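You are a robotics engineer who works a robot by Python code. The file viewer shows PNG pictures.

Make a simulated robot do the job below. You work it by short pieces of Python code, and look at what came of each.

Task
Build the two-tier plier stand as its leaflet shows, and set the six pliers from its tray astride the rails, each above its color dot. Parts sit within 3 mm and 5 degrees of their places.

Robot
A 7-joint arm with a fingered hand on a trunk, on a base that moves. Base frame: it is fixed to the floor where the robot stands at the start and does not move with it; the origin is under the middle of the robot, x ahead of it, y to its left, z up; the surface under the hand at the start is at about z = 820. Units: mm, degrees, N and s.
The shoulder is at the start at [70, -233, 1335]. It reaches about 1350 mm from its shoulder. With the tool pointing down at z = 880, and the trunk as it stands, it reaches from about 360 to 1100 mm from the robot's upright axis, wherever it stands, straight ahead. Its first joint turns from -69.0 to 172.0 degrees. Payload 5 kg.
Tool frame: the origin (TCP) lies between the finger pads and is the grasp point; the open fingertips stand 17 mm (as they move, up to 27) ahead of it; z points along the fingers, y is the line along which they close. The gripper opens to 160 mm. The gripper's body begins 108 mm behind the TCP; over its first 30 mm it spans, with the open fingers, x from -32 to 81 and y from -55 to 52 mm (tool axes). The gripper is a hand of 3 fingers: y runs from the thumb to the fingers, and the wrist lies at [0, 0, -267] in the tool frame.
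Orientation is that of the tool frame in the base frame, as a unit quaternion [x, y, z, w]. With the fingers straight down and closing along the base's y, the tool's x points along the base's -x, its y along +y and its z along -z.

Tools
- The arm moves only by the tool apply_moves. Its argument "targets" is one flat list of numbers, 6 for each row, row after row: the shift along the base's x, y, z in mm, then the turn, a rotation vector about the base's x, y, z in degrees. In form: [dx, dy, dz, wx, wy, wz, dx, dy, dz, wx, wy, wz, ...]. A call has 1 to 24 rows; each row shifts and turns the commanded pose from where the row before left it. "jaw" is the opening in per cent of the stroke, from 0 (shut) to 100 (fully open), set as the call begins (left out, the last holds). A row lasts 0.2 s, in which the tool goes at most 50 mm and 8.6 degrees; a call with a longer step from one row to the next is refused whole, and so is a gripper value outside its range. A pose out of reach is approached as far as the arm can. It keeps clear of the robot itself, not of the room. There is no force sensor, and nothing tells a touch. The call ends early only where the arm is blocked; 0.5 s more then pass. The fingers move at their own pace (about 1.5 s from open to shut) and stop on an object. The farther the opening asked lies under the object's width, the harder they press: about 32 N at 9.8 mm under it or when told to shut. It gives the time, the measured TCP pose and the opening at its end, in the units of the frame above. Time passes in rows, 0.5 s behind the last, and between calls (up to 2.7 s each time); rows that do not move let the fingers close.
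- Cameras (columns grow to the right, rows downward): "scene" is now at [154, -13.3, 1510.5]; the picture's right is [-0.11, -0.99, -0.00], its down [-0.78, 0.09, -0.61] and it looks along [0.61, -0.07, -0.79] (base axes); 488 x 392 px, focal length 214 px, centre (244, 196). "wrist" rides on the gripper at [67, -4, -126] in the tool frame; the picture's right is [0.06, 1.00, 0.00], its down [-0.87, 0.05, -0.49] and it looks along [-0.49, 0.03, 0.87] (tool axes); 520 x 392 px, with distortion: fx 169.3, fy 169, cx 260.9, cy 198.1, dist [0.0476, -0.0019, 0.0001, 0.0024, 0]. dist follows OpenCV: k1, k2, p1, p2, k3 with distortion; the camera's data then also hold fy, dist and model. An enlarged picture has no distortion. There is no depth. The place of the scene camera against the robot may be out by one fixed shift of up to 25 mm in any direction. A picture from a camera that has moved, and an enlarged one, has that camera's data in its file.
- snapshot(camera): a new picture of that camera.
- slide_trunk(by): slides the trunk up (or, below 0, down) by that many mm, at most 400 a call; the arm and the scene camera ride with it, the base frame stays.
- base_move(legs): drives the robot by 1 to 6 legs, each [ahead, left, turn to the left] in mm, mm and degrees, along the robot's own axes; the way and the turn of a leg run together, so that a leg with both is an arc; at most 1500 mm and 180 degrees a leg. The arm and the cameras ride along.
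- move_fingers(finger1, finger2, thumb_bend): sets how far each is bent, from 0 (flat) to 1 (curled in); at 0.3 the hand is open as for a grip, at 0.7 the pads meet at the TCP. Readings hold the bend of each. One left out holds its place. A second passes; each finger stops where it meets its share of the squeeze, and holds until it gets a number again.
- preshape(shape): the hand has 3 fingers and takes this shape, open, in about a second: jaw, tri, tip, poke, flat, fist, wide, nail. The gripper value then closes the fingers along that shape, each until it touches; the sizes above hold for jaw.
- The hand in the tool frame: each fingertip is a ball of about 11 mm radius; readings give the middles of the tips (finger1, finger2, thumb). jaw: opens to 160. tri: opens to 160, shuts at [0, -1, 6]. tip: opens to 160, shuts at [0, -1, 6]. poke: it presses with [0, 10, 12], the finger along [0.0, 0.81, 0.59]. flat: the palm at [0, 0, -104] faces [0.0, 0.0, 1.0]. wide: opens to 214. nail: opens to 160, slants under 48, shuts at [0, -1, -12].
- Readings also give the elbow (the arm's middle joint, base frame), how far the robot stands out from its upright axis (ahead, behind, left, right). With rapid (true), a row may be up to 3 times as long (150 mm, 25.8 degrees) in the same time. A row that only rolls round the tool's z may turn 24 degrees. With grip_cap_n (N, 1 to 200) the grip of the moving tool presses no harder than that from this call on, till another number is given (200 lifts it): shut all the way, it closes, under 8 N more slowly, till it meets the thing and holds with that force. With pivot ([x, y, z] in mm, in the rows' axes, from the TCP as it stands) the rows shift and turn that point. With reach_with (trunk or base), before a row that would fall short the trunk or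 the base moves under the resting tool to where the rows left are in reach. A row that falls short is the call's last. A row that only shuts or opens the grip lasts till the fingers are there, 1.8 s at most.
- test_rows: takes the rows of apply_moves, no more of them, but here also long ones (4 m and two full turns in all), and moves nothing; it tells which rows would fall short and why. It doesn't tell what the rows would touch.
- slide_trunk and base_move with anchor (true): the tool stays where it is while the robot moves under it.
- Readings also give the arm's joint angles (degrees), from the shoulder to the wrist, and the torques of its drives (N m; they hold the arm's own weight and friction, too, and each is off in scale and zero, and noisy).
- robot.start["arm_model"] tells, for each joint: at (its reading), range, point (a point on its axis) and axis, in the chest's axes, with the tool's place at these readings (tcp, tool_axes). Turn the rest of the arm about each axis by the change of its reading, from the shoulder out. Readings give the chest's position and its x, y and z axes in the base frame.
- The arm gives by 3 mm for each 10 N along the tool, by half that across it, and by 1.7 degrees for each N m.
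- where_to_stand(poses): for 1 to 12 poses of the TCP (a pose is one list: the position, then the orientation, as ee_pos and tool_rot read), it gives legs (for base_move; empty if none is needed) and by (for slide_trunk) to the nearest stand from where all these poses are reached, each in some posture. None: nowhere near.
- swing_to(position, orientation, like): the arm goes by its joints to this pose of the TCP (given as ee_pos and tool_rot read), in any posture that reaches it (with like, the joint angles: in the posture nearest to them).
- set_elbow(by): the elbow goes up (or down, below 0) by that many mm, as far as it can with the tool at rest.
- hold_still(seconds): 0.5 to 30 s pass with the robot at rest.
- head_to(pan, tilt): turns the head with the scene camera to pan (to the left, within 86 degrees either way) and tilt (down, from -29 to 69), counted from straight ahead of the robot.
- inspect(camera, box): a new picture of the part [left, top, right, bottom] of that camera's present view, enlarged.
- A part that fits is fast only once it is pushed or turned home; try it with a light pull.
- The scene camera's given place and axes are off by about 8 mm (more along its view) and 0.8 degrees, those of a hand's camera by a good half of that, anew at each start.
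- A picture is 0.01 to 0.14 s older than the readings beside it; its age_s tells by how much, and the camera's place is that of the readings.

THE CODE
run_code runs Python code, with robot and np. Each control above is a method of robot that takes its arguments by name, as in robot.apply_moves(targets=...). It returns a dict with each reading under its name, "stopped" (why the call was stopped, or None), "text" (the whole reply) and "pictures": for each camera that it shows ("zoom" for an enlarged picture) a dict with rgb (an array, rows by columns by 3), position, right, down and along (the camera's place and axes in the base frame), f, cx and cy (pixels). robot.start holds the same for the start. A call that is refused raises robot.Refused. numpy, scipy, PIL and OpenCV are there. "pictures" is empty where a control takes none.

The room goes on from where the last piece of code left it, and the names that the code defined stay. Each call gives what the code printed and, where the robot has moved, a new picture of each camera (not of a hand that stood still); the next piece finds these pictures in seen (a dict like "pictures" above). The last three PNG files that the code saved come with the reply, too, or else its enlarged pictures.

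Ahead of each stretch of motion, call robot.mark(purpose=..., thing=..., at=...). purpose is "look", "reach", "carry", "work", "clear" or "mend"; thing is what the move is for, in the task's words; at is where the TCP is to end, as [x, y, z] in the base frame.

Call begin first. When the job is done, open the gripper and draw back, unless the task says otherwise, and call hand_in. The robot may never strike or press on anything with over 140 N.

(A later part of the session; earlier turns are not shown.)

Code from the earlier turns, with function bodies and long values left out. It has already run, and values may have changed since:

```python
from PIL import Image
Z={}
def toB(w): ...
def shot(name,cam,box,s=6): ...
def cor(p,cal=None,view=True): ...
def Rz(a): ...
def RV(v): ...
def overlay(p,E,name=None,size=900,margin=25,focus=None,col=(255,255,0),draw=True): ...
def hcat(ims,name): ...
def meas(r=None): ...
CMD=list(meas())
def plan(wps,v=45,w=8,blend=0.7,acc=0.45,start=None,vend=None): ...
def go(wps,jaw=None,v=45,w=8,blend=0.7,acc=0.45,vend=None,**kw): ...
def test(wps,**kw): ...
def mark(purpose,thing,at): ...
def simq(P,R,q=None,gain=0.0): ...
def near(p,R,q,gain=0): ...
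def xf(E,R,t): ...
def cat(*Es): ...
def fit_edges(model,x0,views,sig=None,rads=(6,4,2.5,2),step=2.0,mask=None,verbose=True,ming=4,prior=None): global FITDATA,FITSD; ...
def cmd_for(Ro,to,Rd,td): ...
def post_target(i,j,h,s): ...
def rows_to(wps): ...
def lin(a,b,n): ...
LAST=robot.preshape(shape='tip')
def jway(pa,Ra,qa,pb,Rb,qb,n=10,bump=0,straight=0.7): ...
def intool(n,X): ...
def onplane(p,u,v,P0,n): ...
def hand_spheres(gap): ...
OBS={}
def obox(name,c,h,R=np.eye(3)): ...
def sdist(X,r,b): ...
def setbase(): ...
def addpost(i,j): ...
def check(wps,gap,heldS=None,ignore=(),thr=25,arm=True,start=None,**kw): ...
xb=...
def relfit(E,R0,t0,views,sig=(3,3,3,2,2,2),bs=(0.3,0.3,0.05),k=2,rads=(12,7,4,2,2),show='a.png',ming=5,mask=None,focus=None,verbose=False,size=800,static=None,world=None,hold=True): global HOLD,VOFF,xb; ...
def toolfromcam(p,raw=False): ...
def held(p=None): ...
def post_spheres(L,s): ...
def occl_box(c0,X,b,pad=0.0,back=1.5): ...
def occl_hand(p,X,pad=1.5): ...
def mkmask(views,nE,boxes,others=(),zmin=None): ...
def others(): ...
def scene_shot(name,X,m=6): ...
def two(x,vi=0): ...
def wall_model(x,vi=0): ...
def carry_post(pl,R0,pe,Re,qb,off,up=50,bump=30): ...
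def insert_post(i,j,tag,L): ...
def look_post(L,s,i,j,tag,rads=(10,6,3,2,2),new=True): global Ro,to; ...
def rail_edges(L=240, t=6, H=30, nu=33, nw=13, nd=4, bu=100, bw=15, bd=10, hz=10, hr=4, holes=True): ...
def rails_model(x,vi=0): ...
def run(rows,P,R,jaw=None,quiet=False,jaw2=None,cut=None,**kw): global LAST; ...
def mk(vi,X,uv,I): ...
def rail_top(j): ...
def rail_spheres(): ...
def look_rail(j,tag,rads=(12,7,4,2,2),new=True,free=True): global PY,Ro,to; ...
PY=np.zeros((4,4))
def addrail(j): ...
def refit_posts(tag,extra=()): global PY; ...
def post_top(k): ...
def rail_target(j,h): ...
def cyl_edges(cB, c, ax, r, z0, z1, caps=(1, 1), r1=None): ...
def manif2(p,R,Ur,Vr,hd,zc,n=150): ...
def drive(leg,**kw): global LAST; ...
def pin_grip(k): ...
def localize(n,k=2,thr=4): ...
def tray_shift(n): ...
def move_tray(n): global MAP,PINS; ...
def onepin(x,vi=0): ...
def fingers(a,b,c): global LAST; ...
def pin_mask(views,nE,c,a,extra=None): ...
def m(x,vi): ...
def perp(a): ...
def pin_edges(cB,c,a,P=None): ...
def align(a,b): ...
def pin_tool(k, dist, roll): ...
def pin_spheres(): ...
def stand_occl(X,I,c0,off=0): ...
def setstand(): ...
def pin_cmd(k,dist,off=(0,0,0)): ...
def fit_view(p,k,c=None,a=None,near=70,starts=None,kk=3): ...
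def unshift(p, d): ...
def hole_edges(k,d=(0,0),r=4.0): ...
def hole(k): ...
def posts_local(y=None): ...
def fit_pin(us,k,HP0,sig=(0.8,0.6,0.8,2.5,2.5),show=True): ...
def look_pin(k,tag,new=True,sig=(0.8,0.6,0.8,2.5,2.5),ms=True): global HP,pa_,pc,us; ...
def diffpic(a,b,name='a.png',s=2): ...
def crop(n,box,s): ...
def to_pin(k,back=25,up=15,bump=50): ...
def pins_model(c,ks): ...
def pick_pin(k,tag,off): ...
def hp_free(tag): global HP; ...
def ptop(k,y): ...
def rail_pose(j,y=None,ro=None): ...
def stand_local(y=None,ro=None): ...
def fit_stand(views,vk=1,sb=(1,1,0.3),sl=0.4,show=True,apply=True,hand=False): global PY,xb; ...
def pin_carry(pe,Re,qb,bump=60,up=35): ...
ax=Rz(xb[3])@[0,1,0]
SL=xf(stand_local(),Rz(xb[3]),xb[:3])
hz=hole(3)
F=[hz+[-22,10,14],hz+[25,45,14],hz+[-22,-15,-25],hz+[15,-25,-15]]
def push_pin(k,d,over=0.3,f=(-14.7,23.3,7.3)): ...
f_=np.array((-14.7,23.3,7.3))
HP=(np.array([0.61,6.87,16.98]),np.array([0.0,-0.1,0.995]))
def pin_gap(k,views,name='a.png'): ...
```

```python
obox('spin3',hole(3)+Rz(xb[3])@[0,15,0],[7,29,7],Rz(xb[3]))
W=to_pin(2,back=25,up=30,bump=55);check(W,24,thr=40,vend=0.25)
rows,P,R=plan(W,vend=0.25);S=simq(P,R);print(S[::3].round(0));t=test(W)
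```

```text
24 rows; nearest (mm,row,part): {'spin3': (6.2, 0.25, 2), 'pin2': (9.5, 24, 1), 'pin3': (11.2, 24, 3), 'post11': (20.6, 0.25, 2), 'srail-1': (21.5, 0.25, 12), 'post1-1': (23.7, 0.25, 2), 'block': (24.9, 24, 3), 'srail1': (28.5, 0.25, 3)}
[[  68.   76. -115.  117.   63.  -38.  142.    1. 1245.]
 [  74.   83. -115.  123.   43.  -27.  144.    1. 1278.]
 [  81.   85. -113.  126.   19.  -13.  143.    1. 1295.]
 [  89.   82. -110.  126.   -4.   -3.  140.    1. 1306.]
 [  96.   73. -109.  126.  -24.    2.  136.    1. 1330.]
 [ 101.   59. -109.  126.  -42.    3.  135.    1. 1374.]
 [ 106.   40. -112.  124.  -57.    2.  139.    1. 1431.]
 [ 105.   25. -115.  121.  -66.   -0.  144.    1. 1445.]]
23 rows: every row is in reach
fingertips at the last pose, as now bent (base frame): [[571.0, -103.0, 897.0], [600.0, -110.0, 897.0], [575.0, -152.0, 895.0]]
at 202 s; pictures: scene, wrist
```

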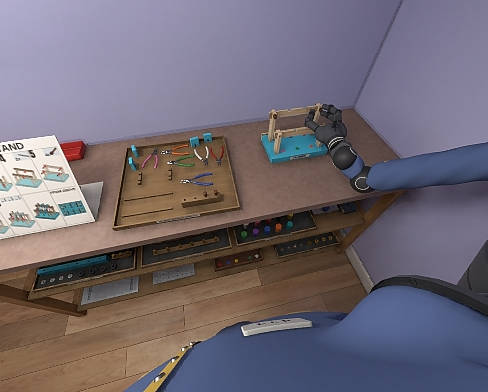

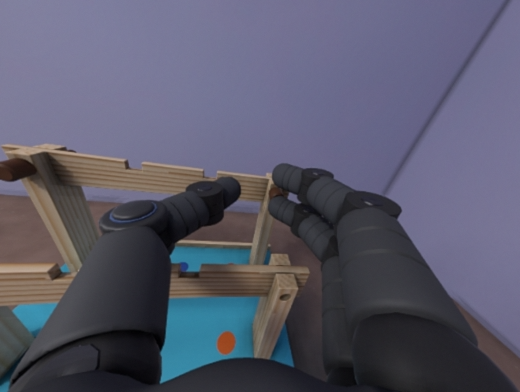

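```python
mark('reach','pin',pin_grip(2))
go(W,jaw=17/1.6,vend=0.25)
shot('w61','wrist',[130,80,400,330],s=4);p=localize('w61')
pt,Rt=toolfromcam(p);print(pt,CMD[0],meas()[0])
E=pins_model(toB(p['position']),[2,3])
Image.fromarray(overlay(p,E,None,700,focus=E[:,0],margin=60)).save('a.png')
SL=xf(stand_local(),Rz(xb[3]),xb[:3]);scene_shot('s61',SL[:,0]);x=fit_stand([localize('s61')],vk=0.3)
for k in(0,1):
    for roll in(0,22,45):
        for d in(110,3):
            for q0 in([63,65,-115,124,73,-44,133],[26.5,57.8,-71.6,121.9,71.9,-33.9,93.7]):
                try: print(k,roll,d,near(*pin_tool(k,d,roll),q0).round(0),end=' ')
                except AssertionError: print(k,roll,d,'no',end=' ')
            print()
```

```text
t 207.4 pos [416.95 422.32 901.5 ] err [-0.25 -1.4   0.21] rot err [-0.05  0.09  0.36] gap 17.6 stopped None 
 q [100.3, 25.9, -113.4, 120.6, -66.8, -4.7, 143.0] tau [48.86, -0.51, 18.12, 0.36, 0.34, -0.36, -0.09] 
 tips [[15.1, 19.3, 6.0], [-14.6, 18.8, 6.0], [-0.5, -20.7, 5.2]] [0.66, 0.66, 0.66]
localize w61 14 specks [ 0.26 -0.7  -0.87] [-0.03  0.02  0.01] med px 0.11
[418.43 422.27 901.27] [417.2  423.73 901.29] [416.95 422.32 901.5 ]
localize s61 8 specks [-0.22  0.41  0.15] [-0.01  0.01  0.  ] med px 0.14
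base [ 0.19  0.24 -0.01] leans [ 0.32 -0.16  0.06 -0.03  0.42 -0.3   0.2   0.12] rails [ 0.19  0.25  0.17 -0.04  0.02 -0.12] views [ 0.01  0.01 -0.28 -0.03  0.01 -0.  ] [(2738, 0.21)]
0 0 110 [ 12.  58. -71. 132.  83. -27. 104.] 0 0 110 [ 11.  57. -70. 132.  83. -27. 104.] 
0 0 3 [ 36.  58. -90. 121.  83. -37. 115.] 0 0 3 [ 22.  56. -71. 122.  74. -35. 114.] 
0 22 110 [ 12.  58. -71. 130.  83. -24.  84.] 0 22 110 [ 11.  58. -71. 130.  83. -24.  84.] 
0 22 3 [ 35.  58. -89. 120.  83. -34.  94.] 0 22 3 [ 22.  56. -72. 121.  75. -32.  93.] 
0 45 110 [ 13.  59. -74. 129.  83. -21.  63.] 0 45 110 [ 11.  58. -71. 129.  82. -21.  63.] 
0 45 3 [ 36.  58. -91. 119.  83. -32.  73.] 0 45 3 [ 23.  57. -74. 119.  75. -29.  72.] 
1 0 110 [  45.   80. -113.  124.   83.  -26.  137.] 1 0 110 [ 11.  80. -74. 124.  76. -24. 137.] 
1 0 3 [  59.   76. -118.  115.   73.  -33.  146.] 1 0 3 [ 23.  77. -75. 116.  64. -29. 143.] 
1 22 110 [  35.   79. -102.  122.   83.  -23.  115.] 1 22 110 [ 11.  79. -75. 122.  78. -22. 115.] 
1 22 3 [  58.   75. -118.  113.   76.  -31.  124.] 1 22 3 [ 24.  76. -76. 114.  66. -27. 121.] 
1 45 110 [ 32.  79. -99. 120.  83. -20.  93.] 1 45 110 [ 11.  79. -76. 121.  78. -19.  93.] 
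1 45 3 [  57.   74. -118.  111.   77.  -28.  102.] 1 45 3 [ 24.  75. -78. 112.  68. -24.  99.]
at 207 s; pictures: scene, wrist, a.png, b.png
```

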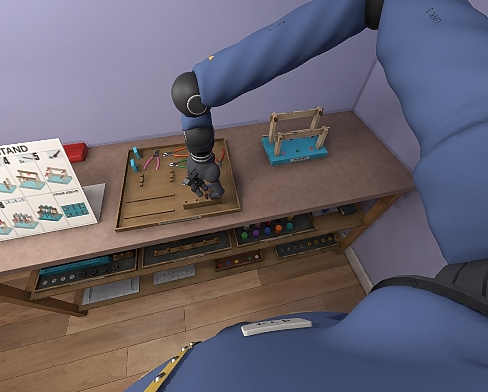

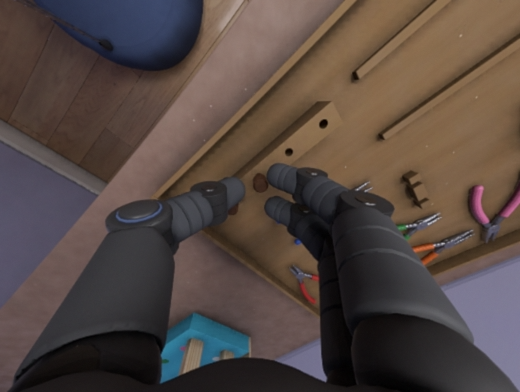

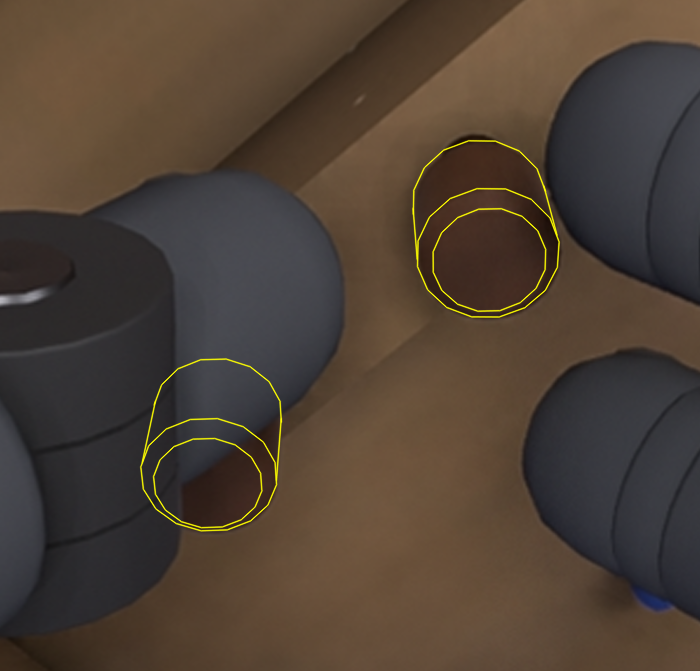

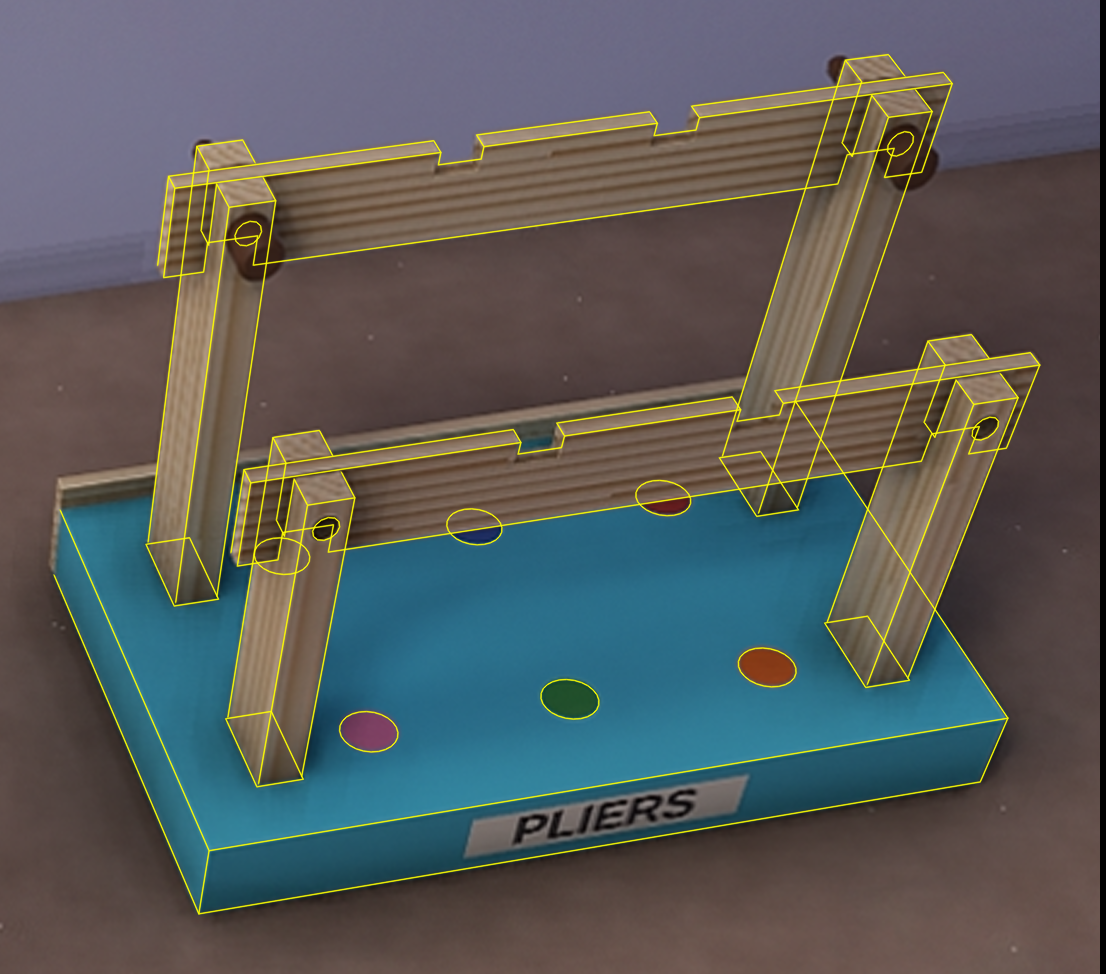

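```python
pick_pin(2,'62',(CMD[0]-pt)*[0.8,0.8,0.5])
p=cor(Z['w62']);pt,Rt=toolfromcam(p);c=pt+Rt@HP[0]
scene_shot('s62',[c+[-60,-60,-70],c+[60,60,40]]);hp_free('62')
pe,Re=pin_tool(0,56,10);pe=pe+[0,0,2.0]
def pin_carry(pe,Re,qb,bump=60,up=35,back=55):
    pm=pe+[0,-back,up]
    return jway(CMD[0]+[0,0,20],CMD[1],LAST['joint angles'],pm,Re,qb,n=10,bump=bump,straight=0.8)+[(pe+[0,-back*0.25,up*0.35],Re),(pe,Re)]
for qb in([63,65,-115,124,73,-44,133],[20,57,-70,125,76,-33,100]):
    W=pin_carry(pe,Re,qb,back=25,up=30);check(W,11,heldS=pin_spheres(),thr=40,vend=0.25);rows,P,R=plan(W);print(simq(P,R)[::3].round(0));t=test(W)
```

```text
t 208.4 pos [416.78 423.37 886.4 ] err [ 0.56 -1.52  1.1 ] rot err [-0.06  0.09  0.25] gap 17.6 stopped None 
 q [99.0, 25.5, -113.8, 119.7, -66.4, -5.9, 142.4] tau [48.61, -0.45, 16.23, -0.7, 0.21, -0.03, -0.03] 
 tips [[15.1, 19.3, 6.0], [-14.6, 18.8, 6.0], [-0.5, -20.7, 5.2]] [0.66, 0.66, 0.66]
t 209.8 pos [417.04 423.21 886.6 ] err [ 0.82 -1.68  1.3 ] rot err [-0.06  0.09  0.25] gap 10.6 stopped None 
 q [99.0, 25.5, -113.8, 119.7, -66.4, -5.9, 142.4] tau [47.63, -1.66, 16.87, 0.74, 0.68, -0.28, -0.15] 
 tips [[14.3, 9.2, 7.1], [-14.0, 10.0, 5.9], [0.2, -11.6, 5.2]] [0.7, 0.7, 0.7]
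t 211.3 pos [415.22 425.41 937.5 ] err [-0.99  0.51  0.2 ] rot err [-0.06  0.09  0.25] gap 10.6 stopped None 
 q [102.8, 26.2, -111.5, 121.4, -68.3, -1.8, 143.9] tau [46.64, -0.9, 17.1, -0.49, 0.38, -0.2, -0.03] 
 tips [[14.3, 9.2, 7.1], [-14.6, 10.0, 6.2], [0.2, -11.1, 5.2]] [0.7, 0.7, 0.7]
localize w62 17 specks [0.89 0.22 0.04] [ 0.05  0.01 -0.05] med px 0.10
localize s62 9 specks [ 0.09  0.38 -0.14] [ 0.02  0.01 -0.01] med px 0.08
(np.float64(139.38944761171064), array([ 0.68, -0.25, -1.03,  0.52,  1.55,  0.85,  0.08, -0.26])) (array([ 0.31,  6.14, 17.96]), array([-0.01, -0.12,  0.99]))
26 rows; nearest (mm,row,part): {'post-1-1': (13.2, 26, 99), 'block': (18.4, 0.25, 99), 'srail-1': (25.2, 26, 99), 'pin3': (27.0, 0.25, 99)}
[[ 102.   29. -111.  121.  -66.   -1.  141.    1. 1431.]
 [  97.   46. -105.  123.  -52.    7.  127.    1. 1380.]
 [  88.   59. -102.  123.  -33.   15.  119.    1. 1320.]
 [  76.   68. -100.  124.   -9.   20.  120.    1. 1275.]
 [  64.   73. -100.  126.   16.   15.  123.    1. 1245.]
 [  52.   73. -101.  128.   41.    4.  122.    1. 1213.]
 [  43.   69. -100.  130.   63.  -11.  116.    1. 1163.]
 [  30.   62.  -89.  131.   83.  -25.  101.    1. 1081.]
 [  19.   56.  -74.  126.   83.  -29.   97.    1. 1018.]]
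25 rows: every row is in reach
fingertips at the last pose, as now bent (base frame): [[841.0, -348.0, 962.0], [843.0, -353.0, 932.0], [832.0, -334.0, 944.0]]
26 rows; nearest (mm,row,part): {'post-1-1': (13.2, 26, 99), 'block': (18.4, 0.25, 99), 'srail-1': (25.2, 26, 99), 'pin3': (27.0, 0.25, 99)}
[[ 102.   29. -111.  121.  -66.   -1.  141.    1. 1431.]
 [  97.   46. -105.  123.  -52.    7.  127.    1. 1379.]
 [  88.   59. -102.  123.  -33.   16.  119.    1. 1320.]
 [  76.   68. -100.  124.   -9.   20.  120.    1. 1275.]
 [  63.   73. -100.  125.   16.   16.  123.    1. 1244.]
 [  52.   73. -100.  128.   41.    4.  123.    1. 1212.]
 [  43.   69. -100.  130.   63.  -11.  116.    1. 1162.]
 [  30.   62.  -89.  131.   83.  -25.  101.    1. 1081.]
 [  19.   56.  -74.  126.   83.  -29.   97.    1. 1018.]]
25 rows: every row is in reach
fingertips at the last pose, as now bent (base frame): [[841.0, -348.0, 962.0], [843.0, -353.0, 932.0], [832.0, -334.0, 943.0]]
at 211 s; pictures: scene, wrist, a.png
```

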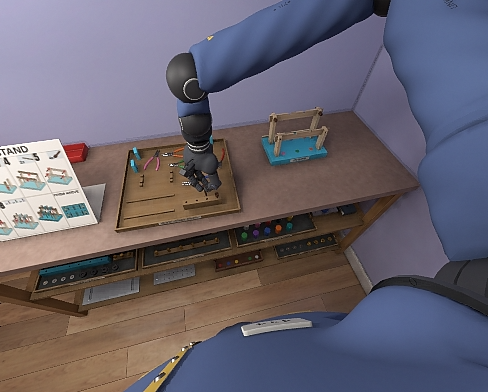

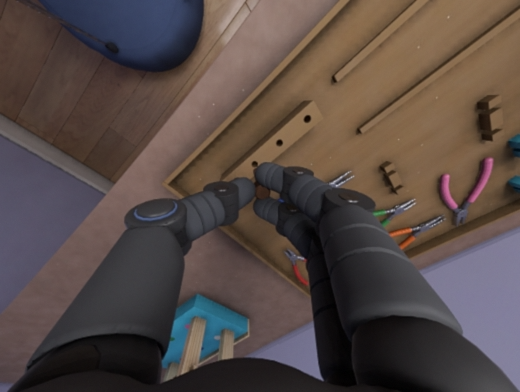

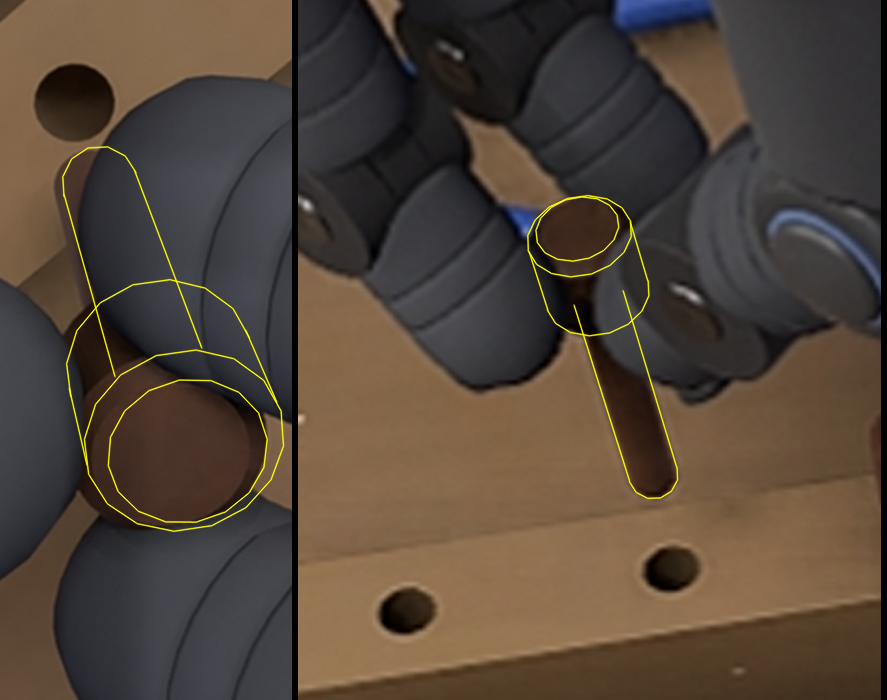

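```python
HP=(np.array([0.3,5.2,17.6]),HP[1]);hp_free('62')
pe,Re=pin_tool(0,56,15);pe=pe+[0,0,2.0]
W=pin_carry(pe,Re,[20,57,-70,125,76,-33,100],back=18,up=35);check(W,11,heldS=pin_spheres(),thr=40,vend=0.2)
mark('carry','pin',pin_tool(0,3,15)[0])
go(W,vend=0.2)
import shutil;shutil.copy('a.png','b.png')
look_pin(0,'63')
```

```text
localize w62 17 specks [0.89 0.22 0.04] [ 0.05  0.01 -0.05] med px 0.10
localize s62 9 specks [ 0.09  0.38 -0.14] [ 0.02  0.01 -0.01] med px 0.08
(np.float64(183.2503218609859), array([ 0.09, -0.14,  0.32,  0.26, -0.44,  0.21,  0.15, -0.08])) (array([ 0.34,  5.07, 17.27]), array([-0.02, -0.12,  0.99]))
26 rows; nearest (mm,row,part): {'post-1-1': (13.2, 26, 99), 'block': (19.0, 0.25, 99), 'srail-1': (25.2, 26, 99), 'pin3': (26.3, 0.25, 99)}
t 217.5 pos [734.49 523.06 944.5 ] err [-1.54  0.06 -0.61] rot err [ 0.07  0.18 -0.24] gap 10.5 stopped None 
 q [13.3, 55.0, -66.6, 126.0, 78.4, -27.0, 91.9] tau [18.8, 25.46, 12.36, 15.75, 1.17, 1.77, -0.03] 
 tips [[14.3, 9.2, 7.1], [-15.5, 7.6, 5.8], [0.2, -11.1, 5.2]] [0.7, 0.71, 0.7]
wrist [-0.82  0.36 -0.2   0.21 -0.   -0.03] 958 0.41
scene [ 0.11 -0.81 -0.84  0.01 -0.    0.02] 2423 0.27
(np.float64(186.18946649028578), array([ 0.27,  0.15,  0.44, -0.29, -0.39]), [(111, 0.16), (167, 0.15)], array([0.06, 0.21, 0.1 , 0.08, 0.06]))
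tip [ -0.42 -11.61   0.71] shoulder [ -0.76 -55.4    1.09] axis deg [ 0.47 -0.52] HP [ 0.69  5.42 17.47] [-0.02 -0.11  0.99]
at 217 s; pictures: scene, wrist, b.png, a.png
```

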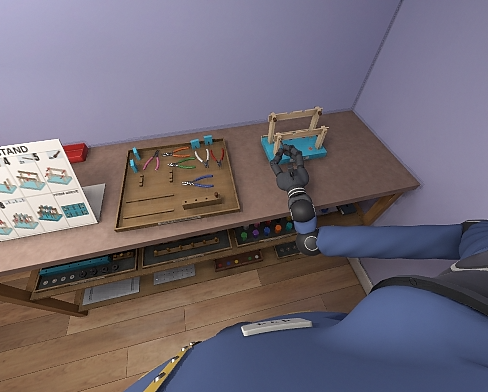

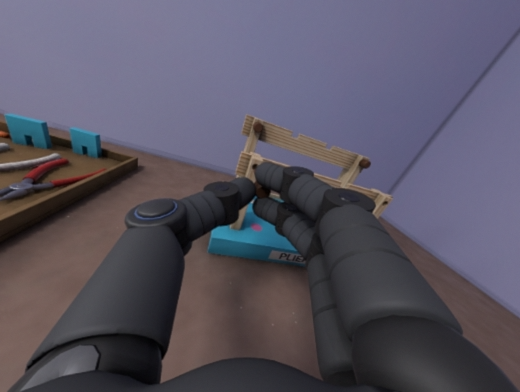

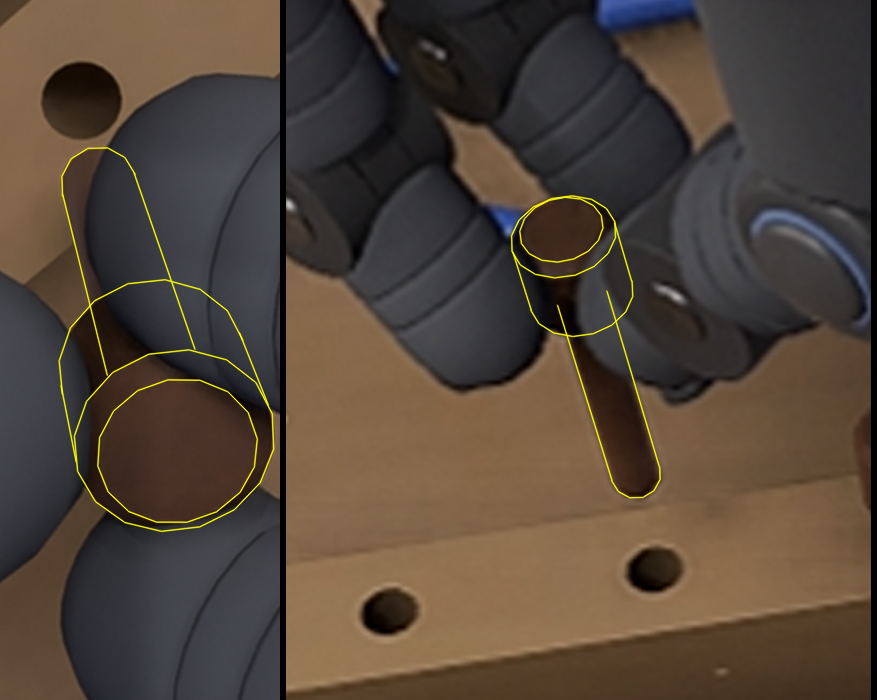

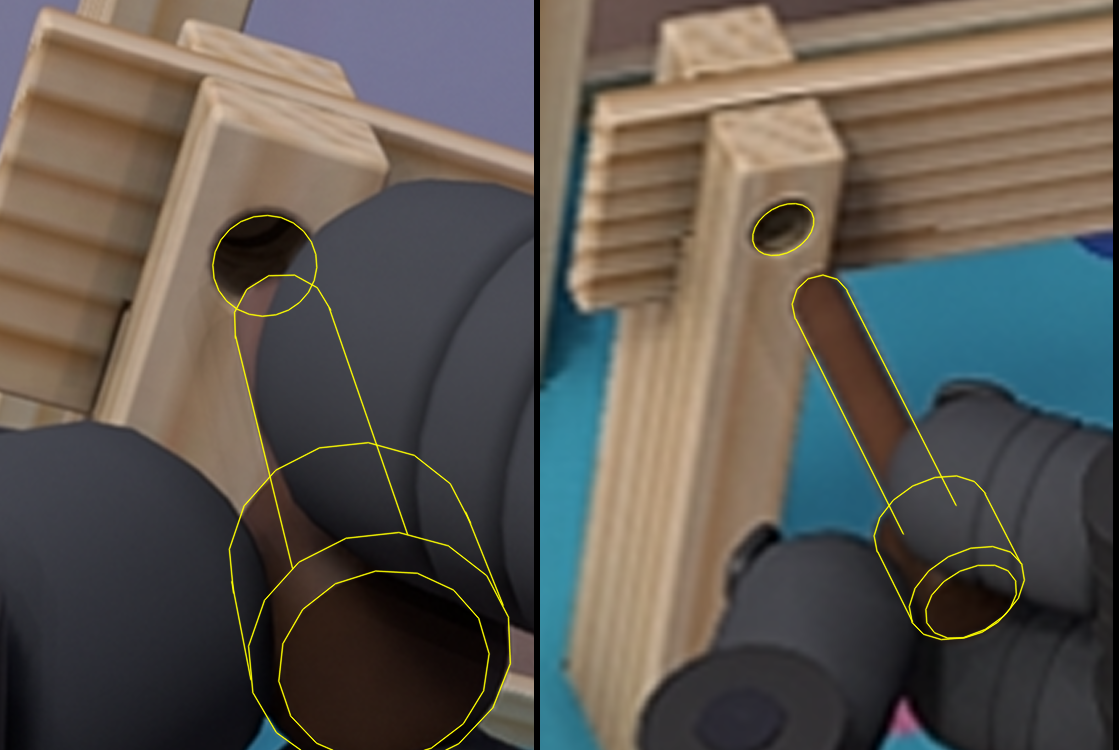

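```python
mark('work','pin',pin_cmd(0,3)[0]);off=np.array([-0.6,0,0.3])
p0,R0=pin_cmd(0,49,off);p1,R1=pin_cmd(0,32,off);m0=meas()[0]
go([(p0,R0),(p1,R1)],v=5)
HPk=HP;look_pin(0,'64',sig=(0.5,0.5,0.5,0.7,0.7));print(meas()[0]-m0)
```

```text
t 219.2 pos [735.36 545.98 943.7 ] err [-0.63 -0.4  -0.47] rot err [-0.19 -0.05  0.09] gap 10.5 stopped None 
 q [8.9, 53.2, -57.6, 124.2, 70.9, -26.6, 94.0] tau [17.71, 25.91, 11.6, 14.87, 1.46, 1.82, 0.04] 
 tips [[14.3, 9.2, 7.1], [-15.5, 7.6, 5.8], [0.2, -11.1, 5.2]] [0.7, 0.71, 0.7]
wrist [-0.67  0.41 -0.7   0.03  0.08  0.15] 767 0.4
scene [ 0.36 -1.01 -0.87  0.02  0.    0.02] 2304 0.26
(np.float64(119.737256240216), array([ 0.1 ,  0.49, -0.18,  0.06,  0.1 ]), [(88, 0.29), (135, 0.37)], array([0.07, 0.23, 0.12, 0.3 , 0.19]))
tip [ 0.32 11.32  0.59] shoulder [  0.4  -32.48   0.47] axis deg [-0.11  0.17] HP [ 0.47  5.43 17.95] [-0.02 -0.11  0.99]
[ 0.88 22.92 -0.8 ]
at 219 s; pictures: scene, wrist, a.png
```

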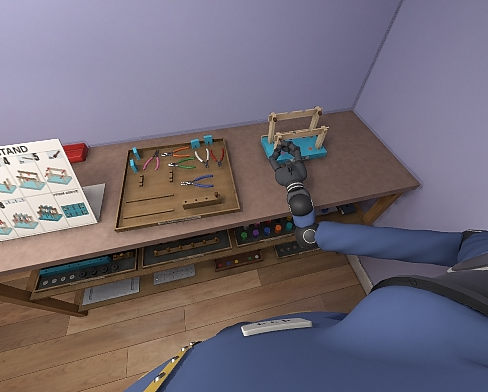

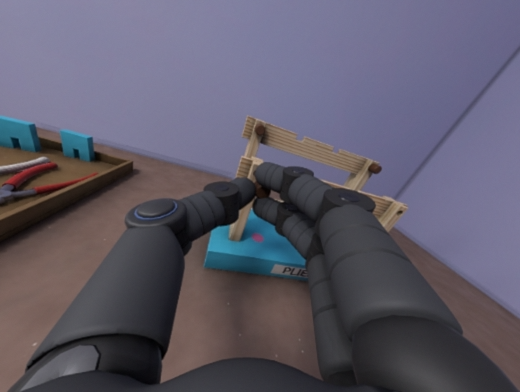

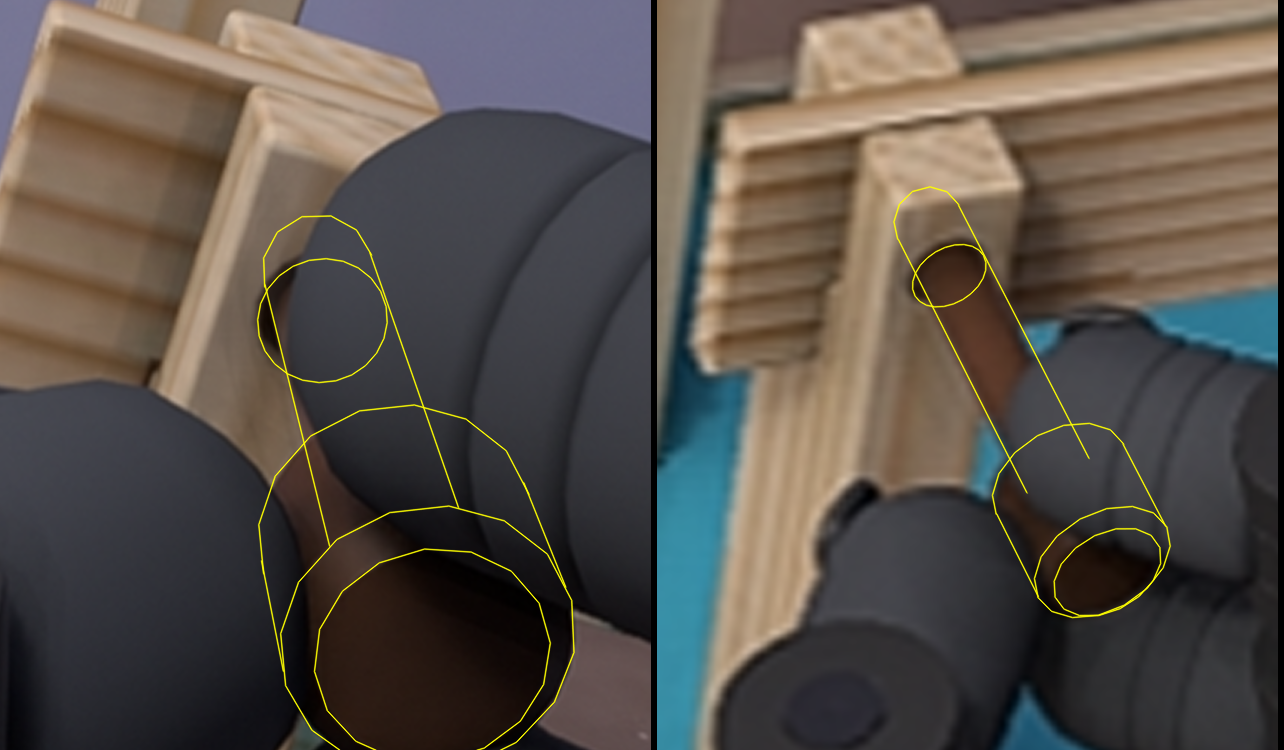

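```python
ax=Rz(xb[3])@[0,1,0];HP=HPk;m0=meas()[0]
go([(CMD[0]+ax*26.5+[-0.5,0,-0.3],CMD[1])],v=6,vend=0.3)
d=32.7-(meas()[0]-m0)@ax;print('gap',d)
r1=push_pin(0,d,over=0.0)
SL=xf(stand_local(),Rz(xb[3]),xb[:3]);scene_shot('s65',SL[:,0]);hz=hole(0)
F=[hz+[-22,10,14],hz+[25,45,14],hz+[-22,-15,-25],hz+[15,-25,-15]]
hcat([overlay(cor(Z[n]),SL,None,650,focus=F,margin=8) for n in['s63','s65']],'a.png');pin_gap(0,[cor(Z['s65'])],'b.png');
```

```text
t 221.2 pos [735.81 572.35 944.  ] err [ 0.7  -0.53  0.13] rot err [-0.19 -0.05  0.09] gap 12.6 stopped None 
 q [10.8, 52.5, -56.7, 121.7, 68.3, -27.9, 95.9] tau [18.77, 25.04, 13.45, 13.64, 1.3, 1.33, -0.12] 
 tips [[15.1, 10.9, 6.7], [-14.7, 12.8, 8.6], [0.3, -12.9, 4.8]] [0.7, 0.68, 0.7]
gap 6.336432524282429
back 14.792148056762407 lat [-20.16  -0.29  10.87]
t 224.3 pos [717.17 562.53 954.  ] err [ 2.1  -1.59 -0.74] rot err [-0.16  0.02  0.02] gap 23.6 stopped None 
 q [10.8, 50.7, -57.1, 123.6, 69.9, -28.2, 92.0] tau [21.73, 23.26, 12.35, 15.94, 1.15, 1.3, -0.21] 
 tips [[15.2, 22.7, 5.9], [-14.4, 23.3, 6.0], [-0.4, -23.8, 4.5]] [0.64, 0.64, 0.64]
pin 0 gap 0.97 +- 0.33 [ 0.2   0.11  0.15 -0.46 -0.8 ] [(51, 0.25)]
at 224 s; pictures: scene, wrist, a.png, b.png
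```

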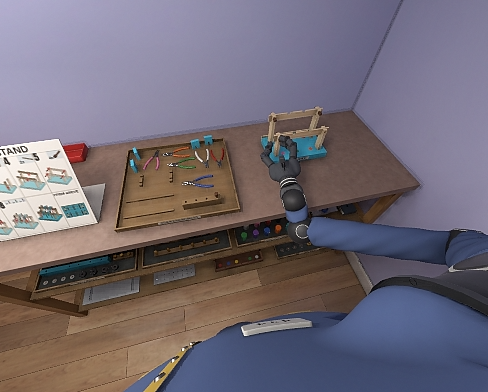

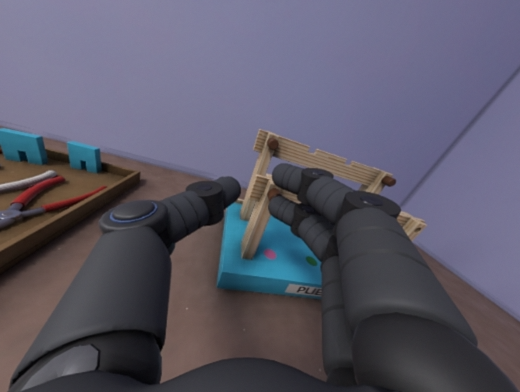

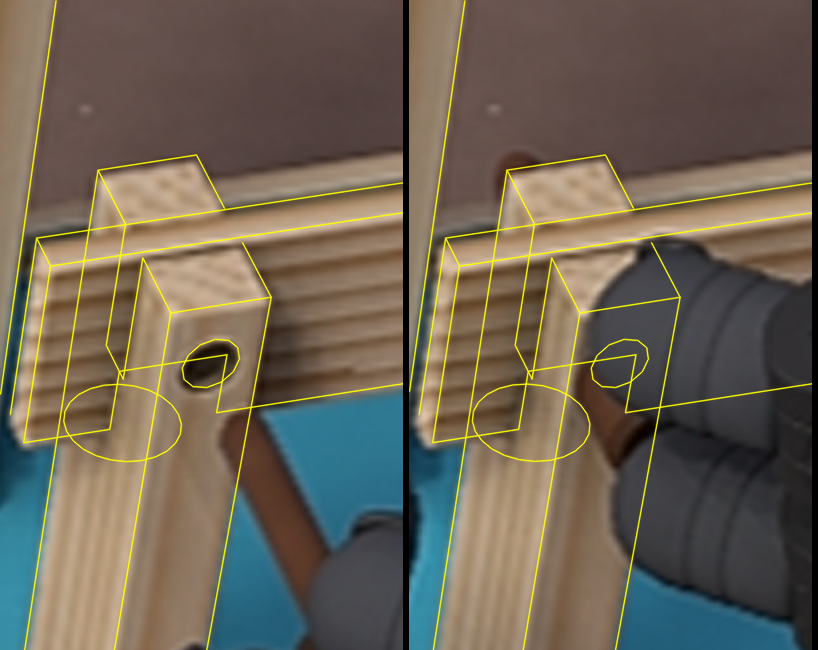

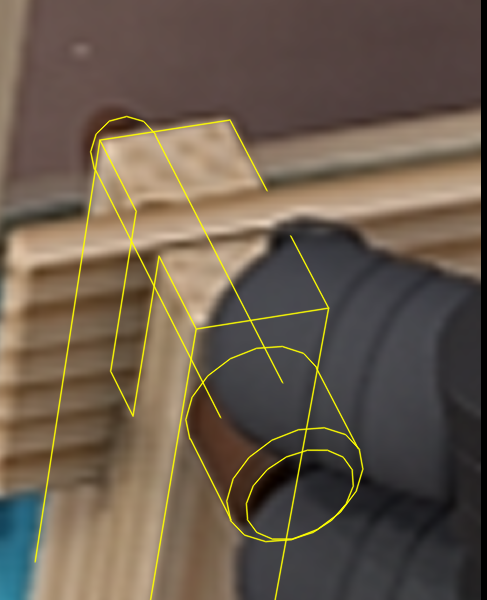

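```python
go([(CMD[0]+ax*1.2,CMD[1])],v=3)
scene_shot('s66',SL[:,0])
F2=[hz+[-12,30,12],hz+[12,45,12],hz+[-12,10,5]]
hcat([overlay(cor(Z[n]),SL,None,450,focus=F2,margin=8) for n in['s63','s65','s66']],'a.png')
obox('spin0',hole(0)+Rz(xb[3])@[0,15,0],[7,29,7],Rz(xb[3]))
W=to_pin(3,back=20,up=25,bump=50);check(W,24,thr=40,vend=0.25)
rows,P,R=plan(W,vend=0.25);S=simq(P,R);print(S[::3].round(0));print(robot.test_rows(targets=[float(v) for v in rows[:24].ravel()])['text'])
```

```text
t 225.0 pos [714.94 564.05 955.1 ] err [-0.12 -1.28  0.36] rot err [-0.25  0.06  0.15] gap 23.6 stopped None 
 q [10.9, 50.7, -57.0, 123.5, 69.7, -28.3, 92.0] tau [19.91, 21.58, 10.78, 13.69, 1.0, 1.4, 0.15] 
 tips [[15.2, 22.7, 5.9], [-14.4, 23.3, 6.0], [-0.4, -23.8, 4.5]] [0.64, 0.64, 0.64]
27 rows; nearest (mm,row,part): {'spin0': (4.8, 0.25, 2), 'pin3': (9.5, 27, 1), 'post-1-1': (19.5, 0.25, 2), 'block': (25.2, 27, 3), 'srail-1': (31.5, 0.25, 2)}
[[  10.   51.  -57.  125.   70.  -28.   91.    1.  970.]
 [  16.   61.  -64.  127.   57.  -19.  105.    1. 1053.]
 [  22.   68.  -66.  126.   39.   -3.  115.    1. 1120.]
 [  32.   71.  -67.  124.   18.   12.  118.    1. 1162.]
 [  44.   70.  -68.  122.   -8.   19.  115.    1. 1186.]
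 [  58.   64.  -70.  122.  -35.   18.  111.    1. 1204.]
 [  71.   55.  -74.  122.  -59.    9.  114.    1. 1230.]
 [  83.   43.  -85.  123.  -76.   -1.  127.    1. 1287.]
 [  90.   33.  -98.  121.  -81.   -7.  139.    1. 1337.]]
every row is in reach
fingertips at the last pose, as now bent (base frame): [[590.0, -136.0, 948.0], [620.0, -142.0, 948.0], [595.0, -185.0, 945.0]]
at 225 s; pictures: scene, wrist, a.png
```

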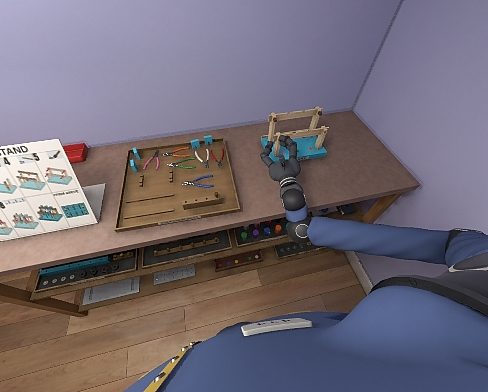

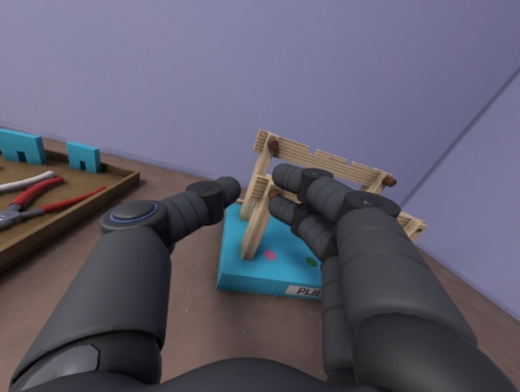

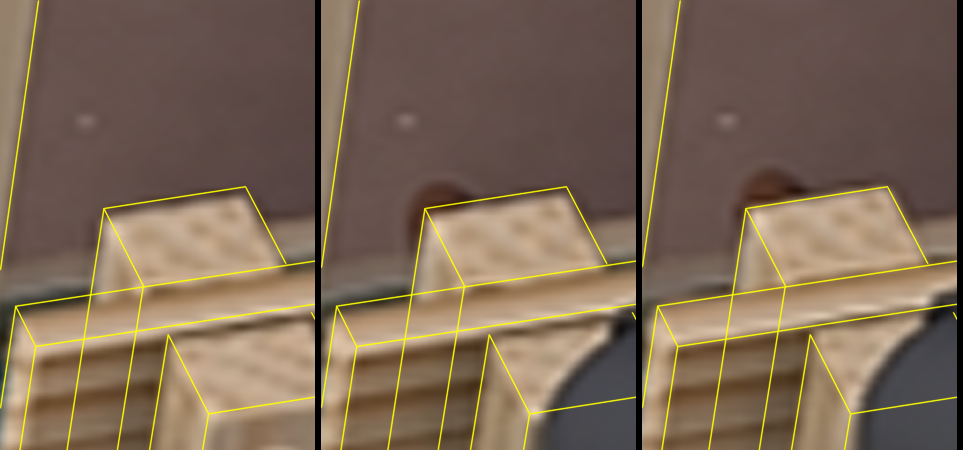

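```python
mark('reach','pin',pin_grip(3))
go(W,jaw=17/1.6,vend=0.25)
shot('w67','wrist',[130,80,400,330],s=4);p=localize('w67')
pt,Rt=toolfromcam(p);print(pt,CMD[0],meas()[0])
E=pins_model(toB(p['position']),[3])
Image.fromarray(overlay(p,E,None,600,focus=E[:,0],margin=90)).save('a.png')
SL=xf(stand_local(),Rz(xb[3]),xb[:3]);scene_shot('s67',SL[:,0]);x=fit_stand([localize('s67')],vk=0.3);pin_gap(0,[cor(Z['s67'])],'c.png');
```

```text
t 231.7 pos [455.42 421.99 902.  ] err [ 0.28 -1.07  0.71] rot err [ 0.14 -0.21  0.12] gap 16.6 stopped None 
 q [97.1, 31.1, -108.7, 122.5, -71.9, -6.3, 140.6] tau [45.63, -0.04, 17.07, 0.76, 0.68, 0.16, -0.06] 
 tips [[14.9, 19.2, 4.9], [-15.2, 18.6, 6.2], [-0.2, -21.6, 5.0]] [0.66, 0.66, 0.66]
localize w67 17 specks [-0.82 -0.95 -0.65] [0.03 0.01 0.  ] med px 0.08
[455.7  421.45 902.99] [455.14 423.06 901.29] [455.42 421.99 902.  ]
localize s67 8 specks [-0.21  0.28  0.08] [-0.    0.   -0.01] med px 0.10
base [-0.06 -0.08 -0.01] leans [ 0.19 -0.13  0.07 -0.19  0.43 -0.26  0.21  0.12] rails [-0.11  0.25  0.1  -0.05  0.11 -0.15] views [-0.   -0.   -0.24 -0.03  0.01  0.  ] [(2675, 0.2)]
pin 0 gap 0.22 +- 0.25 [ 0.21  0.11  0.34  0.48 -1.32] [(118, 0.22)]
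at 232 s; pictures: scene, wrist, a.png, b.png, c.png
```

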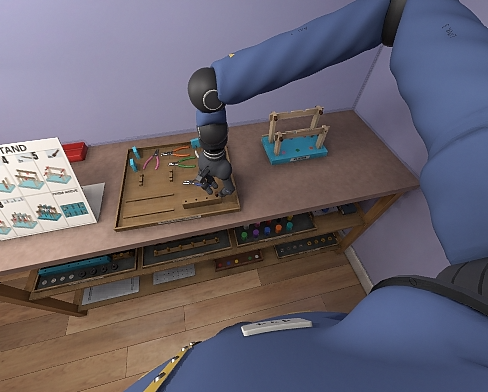

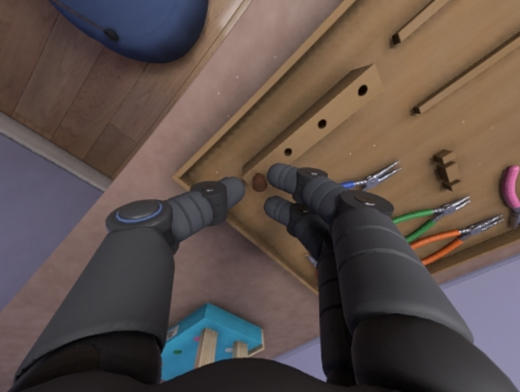

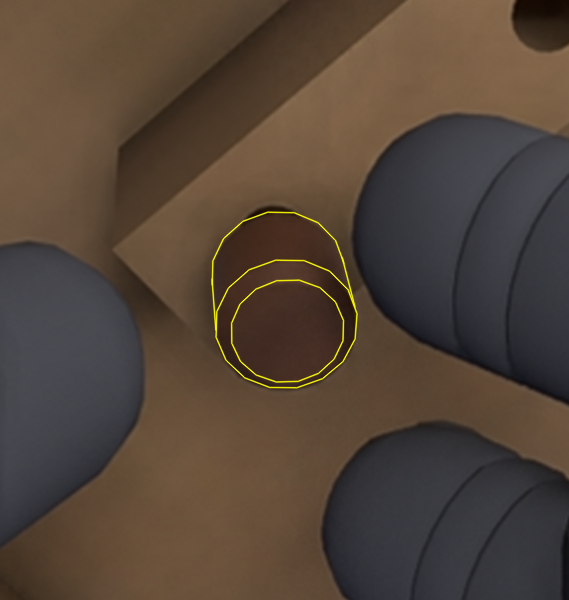

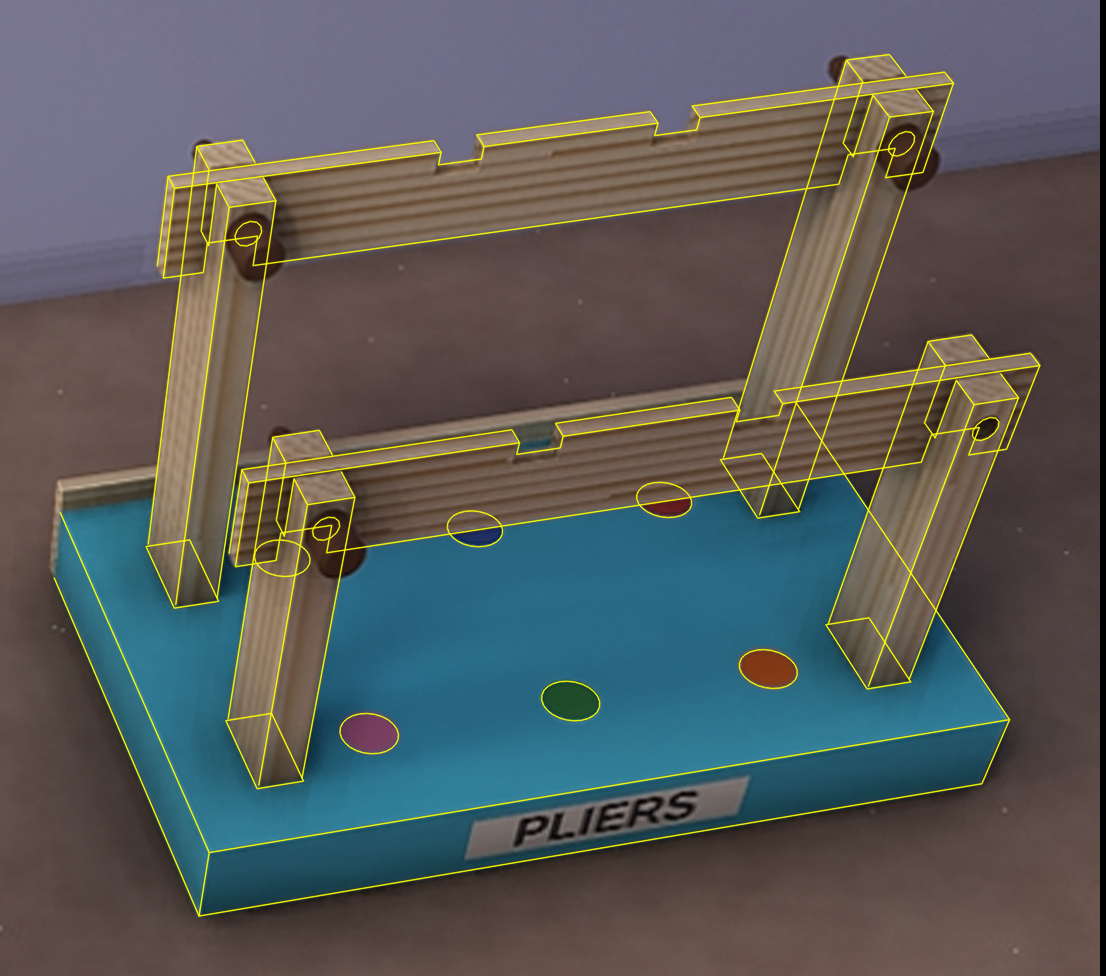

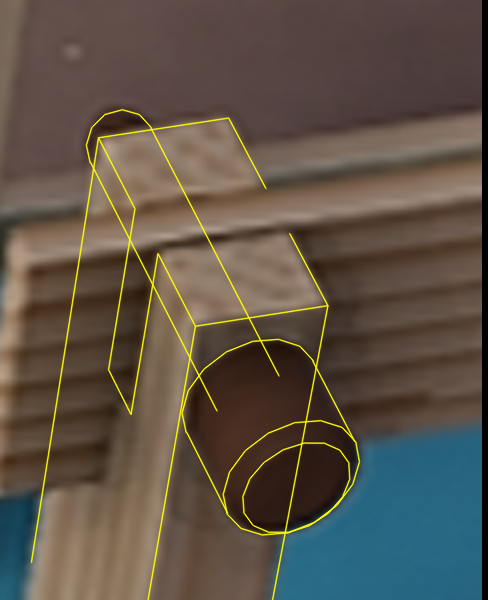

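```python
pick_pin(3,'68',(CMD[0]-pt)*[0.8,0.8,0.7])
p=cor(Z['w68']);pt,Rt=toolfromcam(p);c=pt+Rt@HP[0]
scene_shot('s68',[c+[-60,-60,-70],c+[60,60,40]]);HP=(np.array([0.5,5.5,17.]),HP[1]);hp_free('68')
pe,Re=pin_tool(1,56,15);pe=pe+[0,0,2.0]
W=pin_carry(pe,Re,[45,77,-105,118,76,-30,128],back=30,up=30,bump=45);check(W,11,heldS=pin_spheres(),thr=50,vend=0.2);rows,P,R=plan(W);print(simq(P,R)[::3].round(0));t=test(W)
```

```text
t 232.9 pos [454.16 423.36 883.8 ] err [-0.55 -0.99 -0.31] rot err [ 0.05 -0.14  0.24] gap 16.6 stopped None 
 q [95.5, 30.9, -109.2, 121.6, -71.3, -7.8, 139.7] tau [47.75, -1.34, 18.75, 1.5, 0.24, -0.26, -0.12] 
 tips [[14.9, 19.2, 4.9], [-15.2, 18.6, 6.2], [-0.2, -21.6, 5.0]] [0.66, 0.66, 0.66]
t 234.2 pos [454.47 423.29 883.8 ] err [-0.24 -1.06 -0.31] rot err [ 0.14 -0.21  0.12] gap 11.4 stopped None 
 q [95.5, 30.9, -109.2, 121.6, -71.3, -7.8, 139.7] tau [47.08, -2.52, 17.55, 1.88, 0.75, -0.22, -0.01] 
 tips [[15.1, 9.7, 5.5], [-14.7, 7.9, 5.4], [-0.2, -11.5, 3.8]] [0.7, 0.71, 0.7]
t 235.7 pos [454.71 423.49 936.1 ] err [ 0.01 -0.86 -0.01] rot err [ 0.05 -0.14  0.13] gap 11.4 stopped None 
 q [101.8, 30.6, -110.8, 123.3, -70.0, -2.9, 141.6] tau [46.28, -2.27, 17.06, 0.33, 0.52, -0.15, -0.15] 
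 tips [[15.1, 9.7, 5.5], [-14.7, 7.9, 5.4], [-0.2, -11.5, 3.8]] [0.7, 0.71, 0.7]
localize w68 16 specks [0.12 0.43 0.5 ] [ 0.02 -0.1   0.04] med px 0.09
localize s68 11 specks [ 0.08  0.38 -0.04] [0.01 0.01 0.01] med px 0.06
(np.float64(202.4553899657737), array([-0.21,  0.17,  2.83,  0.37,  0.21,  0.1 ,  0.21,  0.01])) (array([ 0.52,  5.96, 14.2 ]), array([-0.03, -0.11,  0.99]))
24 rows; nearest (mm,row,part): {'post1-1': (12.7, 24, 99), 'block': (20.9, 0.25, 99), 'srail-1': (24.7, 24, 99)}
[[ 101.   34. -110.  123.  -68.   -2.  139.    1. 1417.]
 [  96.   53. -104.  125.  -54.    4.  130.    1. 1364.]
 [  88.   69. -102.  126.  -36.   10.  126.    1. 1321.]
 [  79.   81. -102.  126.  -13.   12.  129.    1. 1305.]
 [  70.   87. -106.  127.   12.    7.  133.    1. 1306.]
 [  62.   88. -111.  127.   38.   -3.  133.    1. 1302.]
 [  55.   84. -115.  126.   64.  -17.  129.    1. 1274.]
 [  49.   77. -113.  119.   82.  -27.  124.    1. 1224.]]
23 rows: every row is in reach
fingertips at the last pose, as now bent (base frame): [[952.0, -516.0, 962.0], [955.0, -521.0, 932.0], [944.0, -502.0, 942.0]]
at 236 s; pictures: scene, wrist, a.png
```

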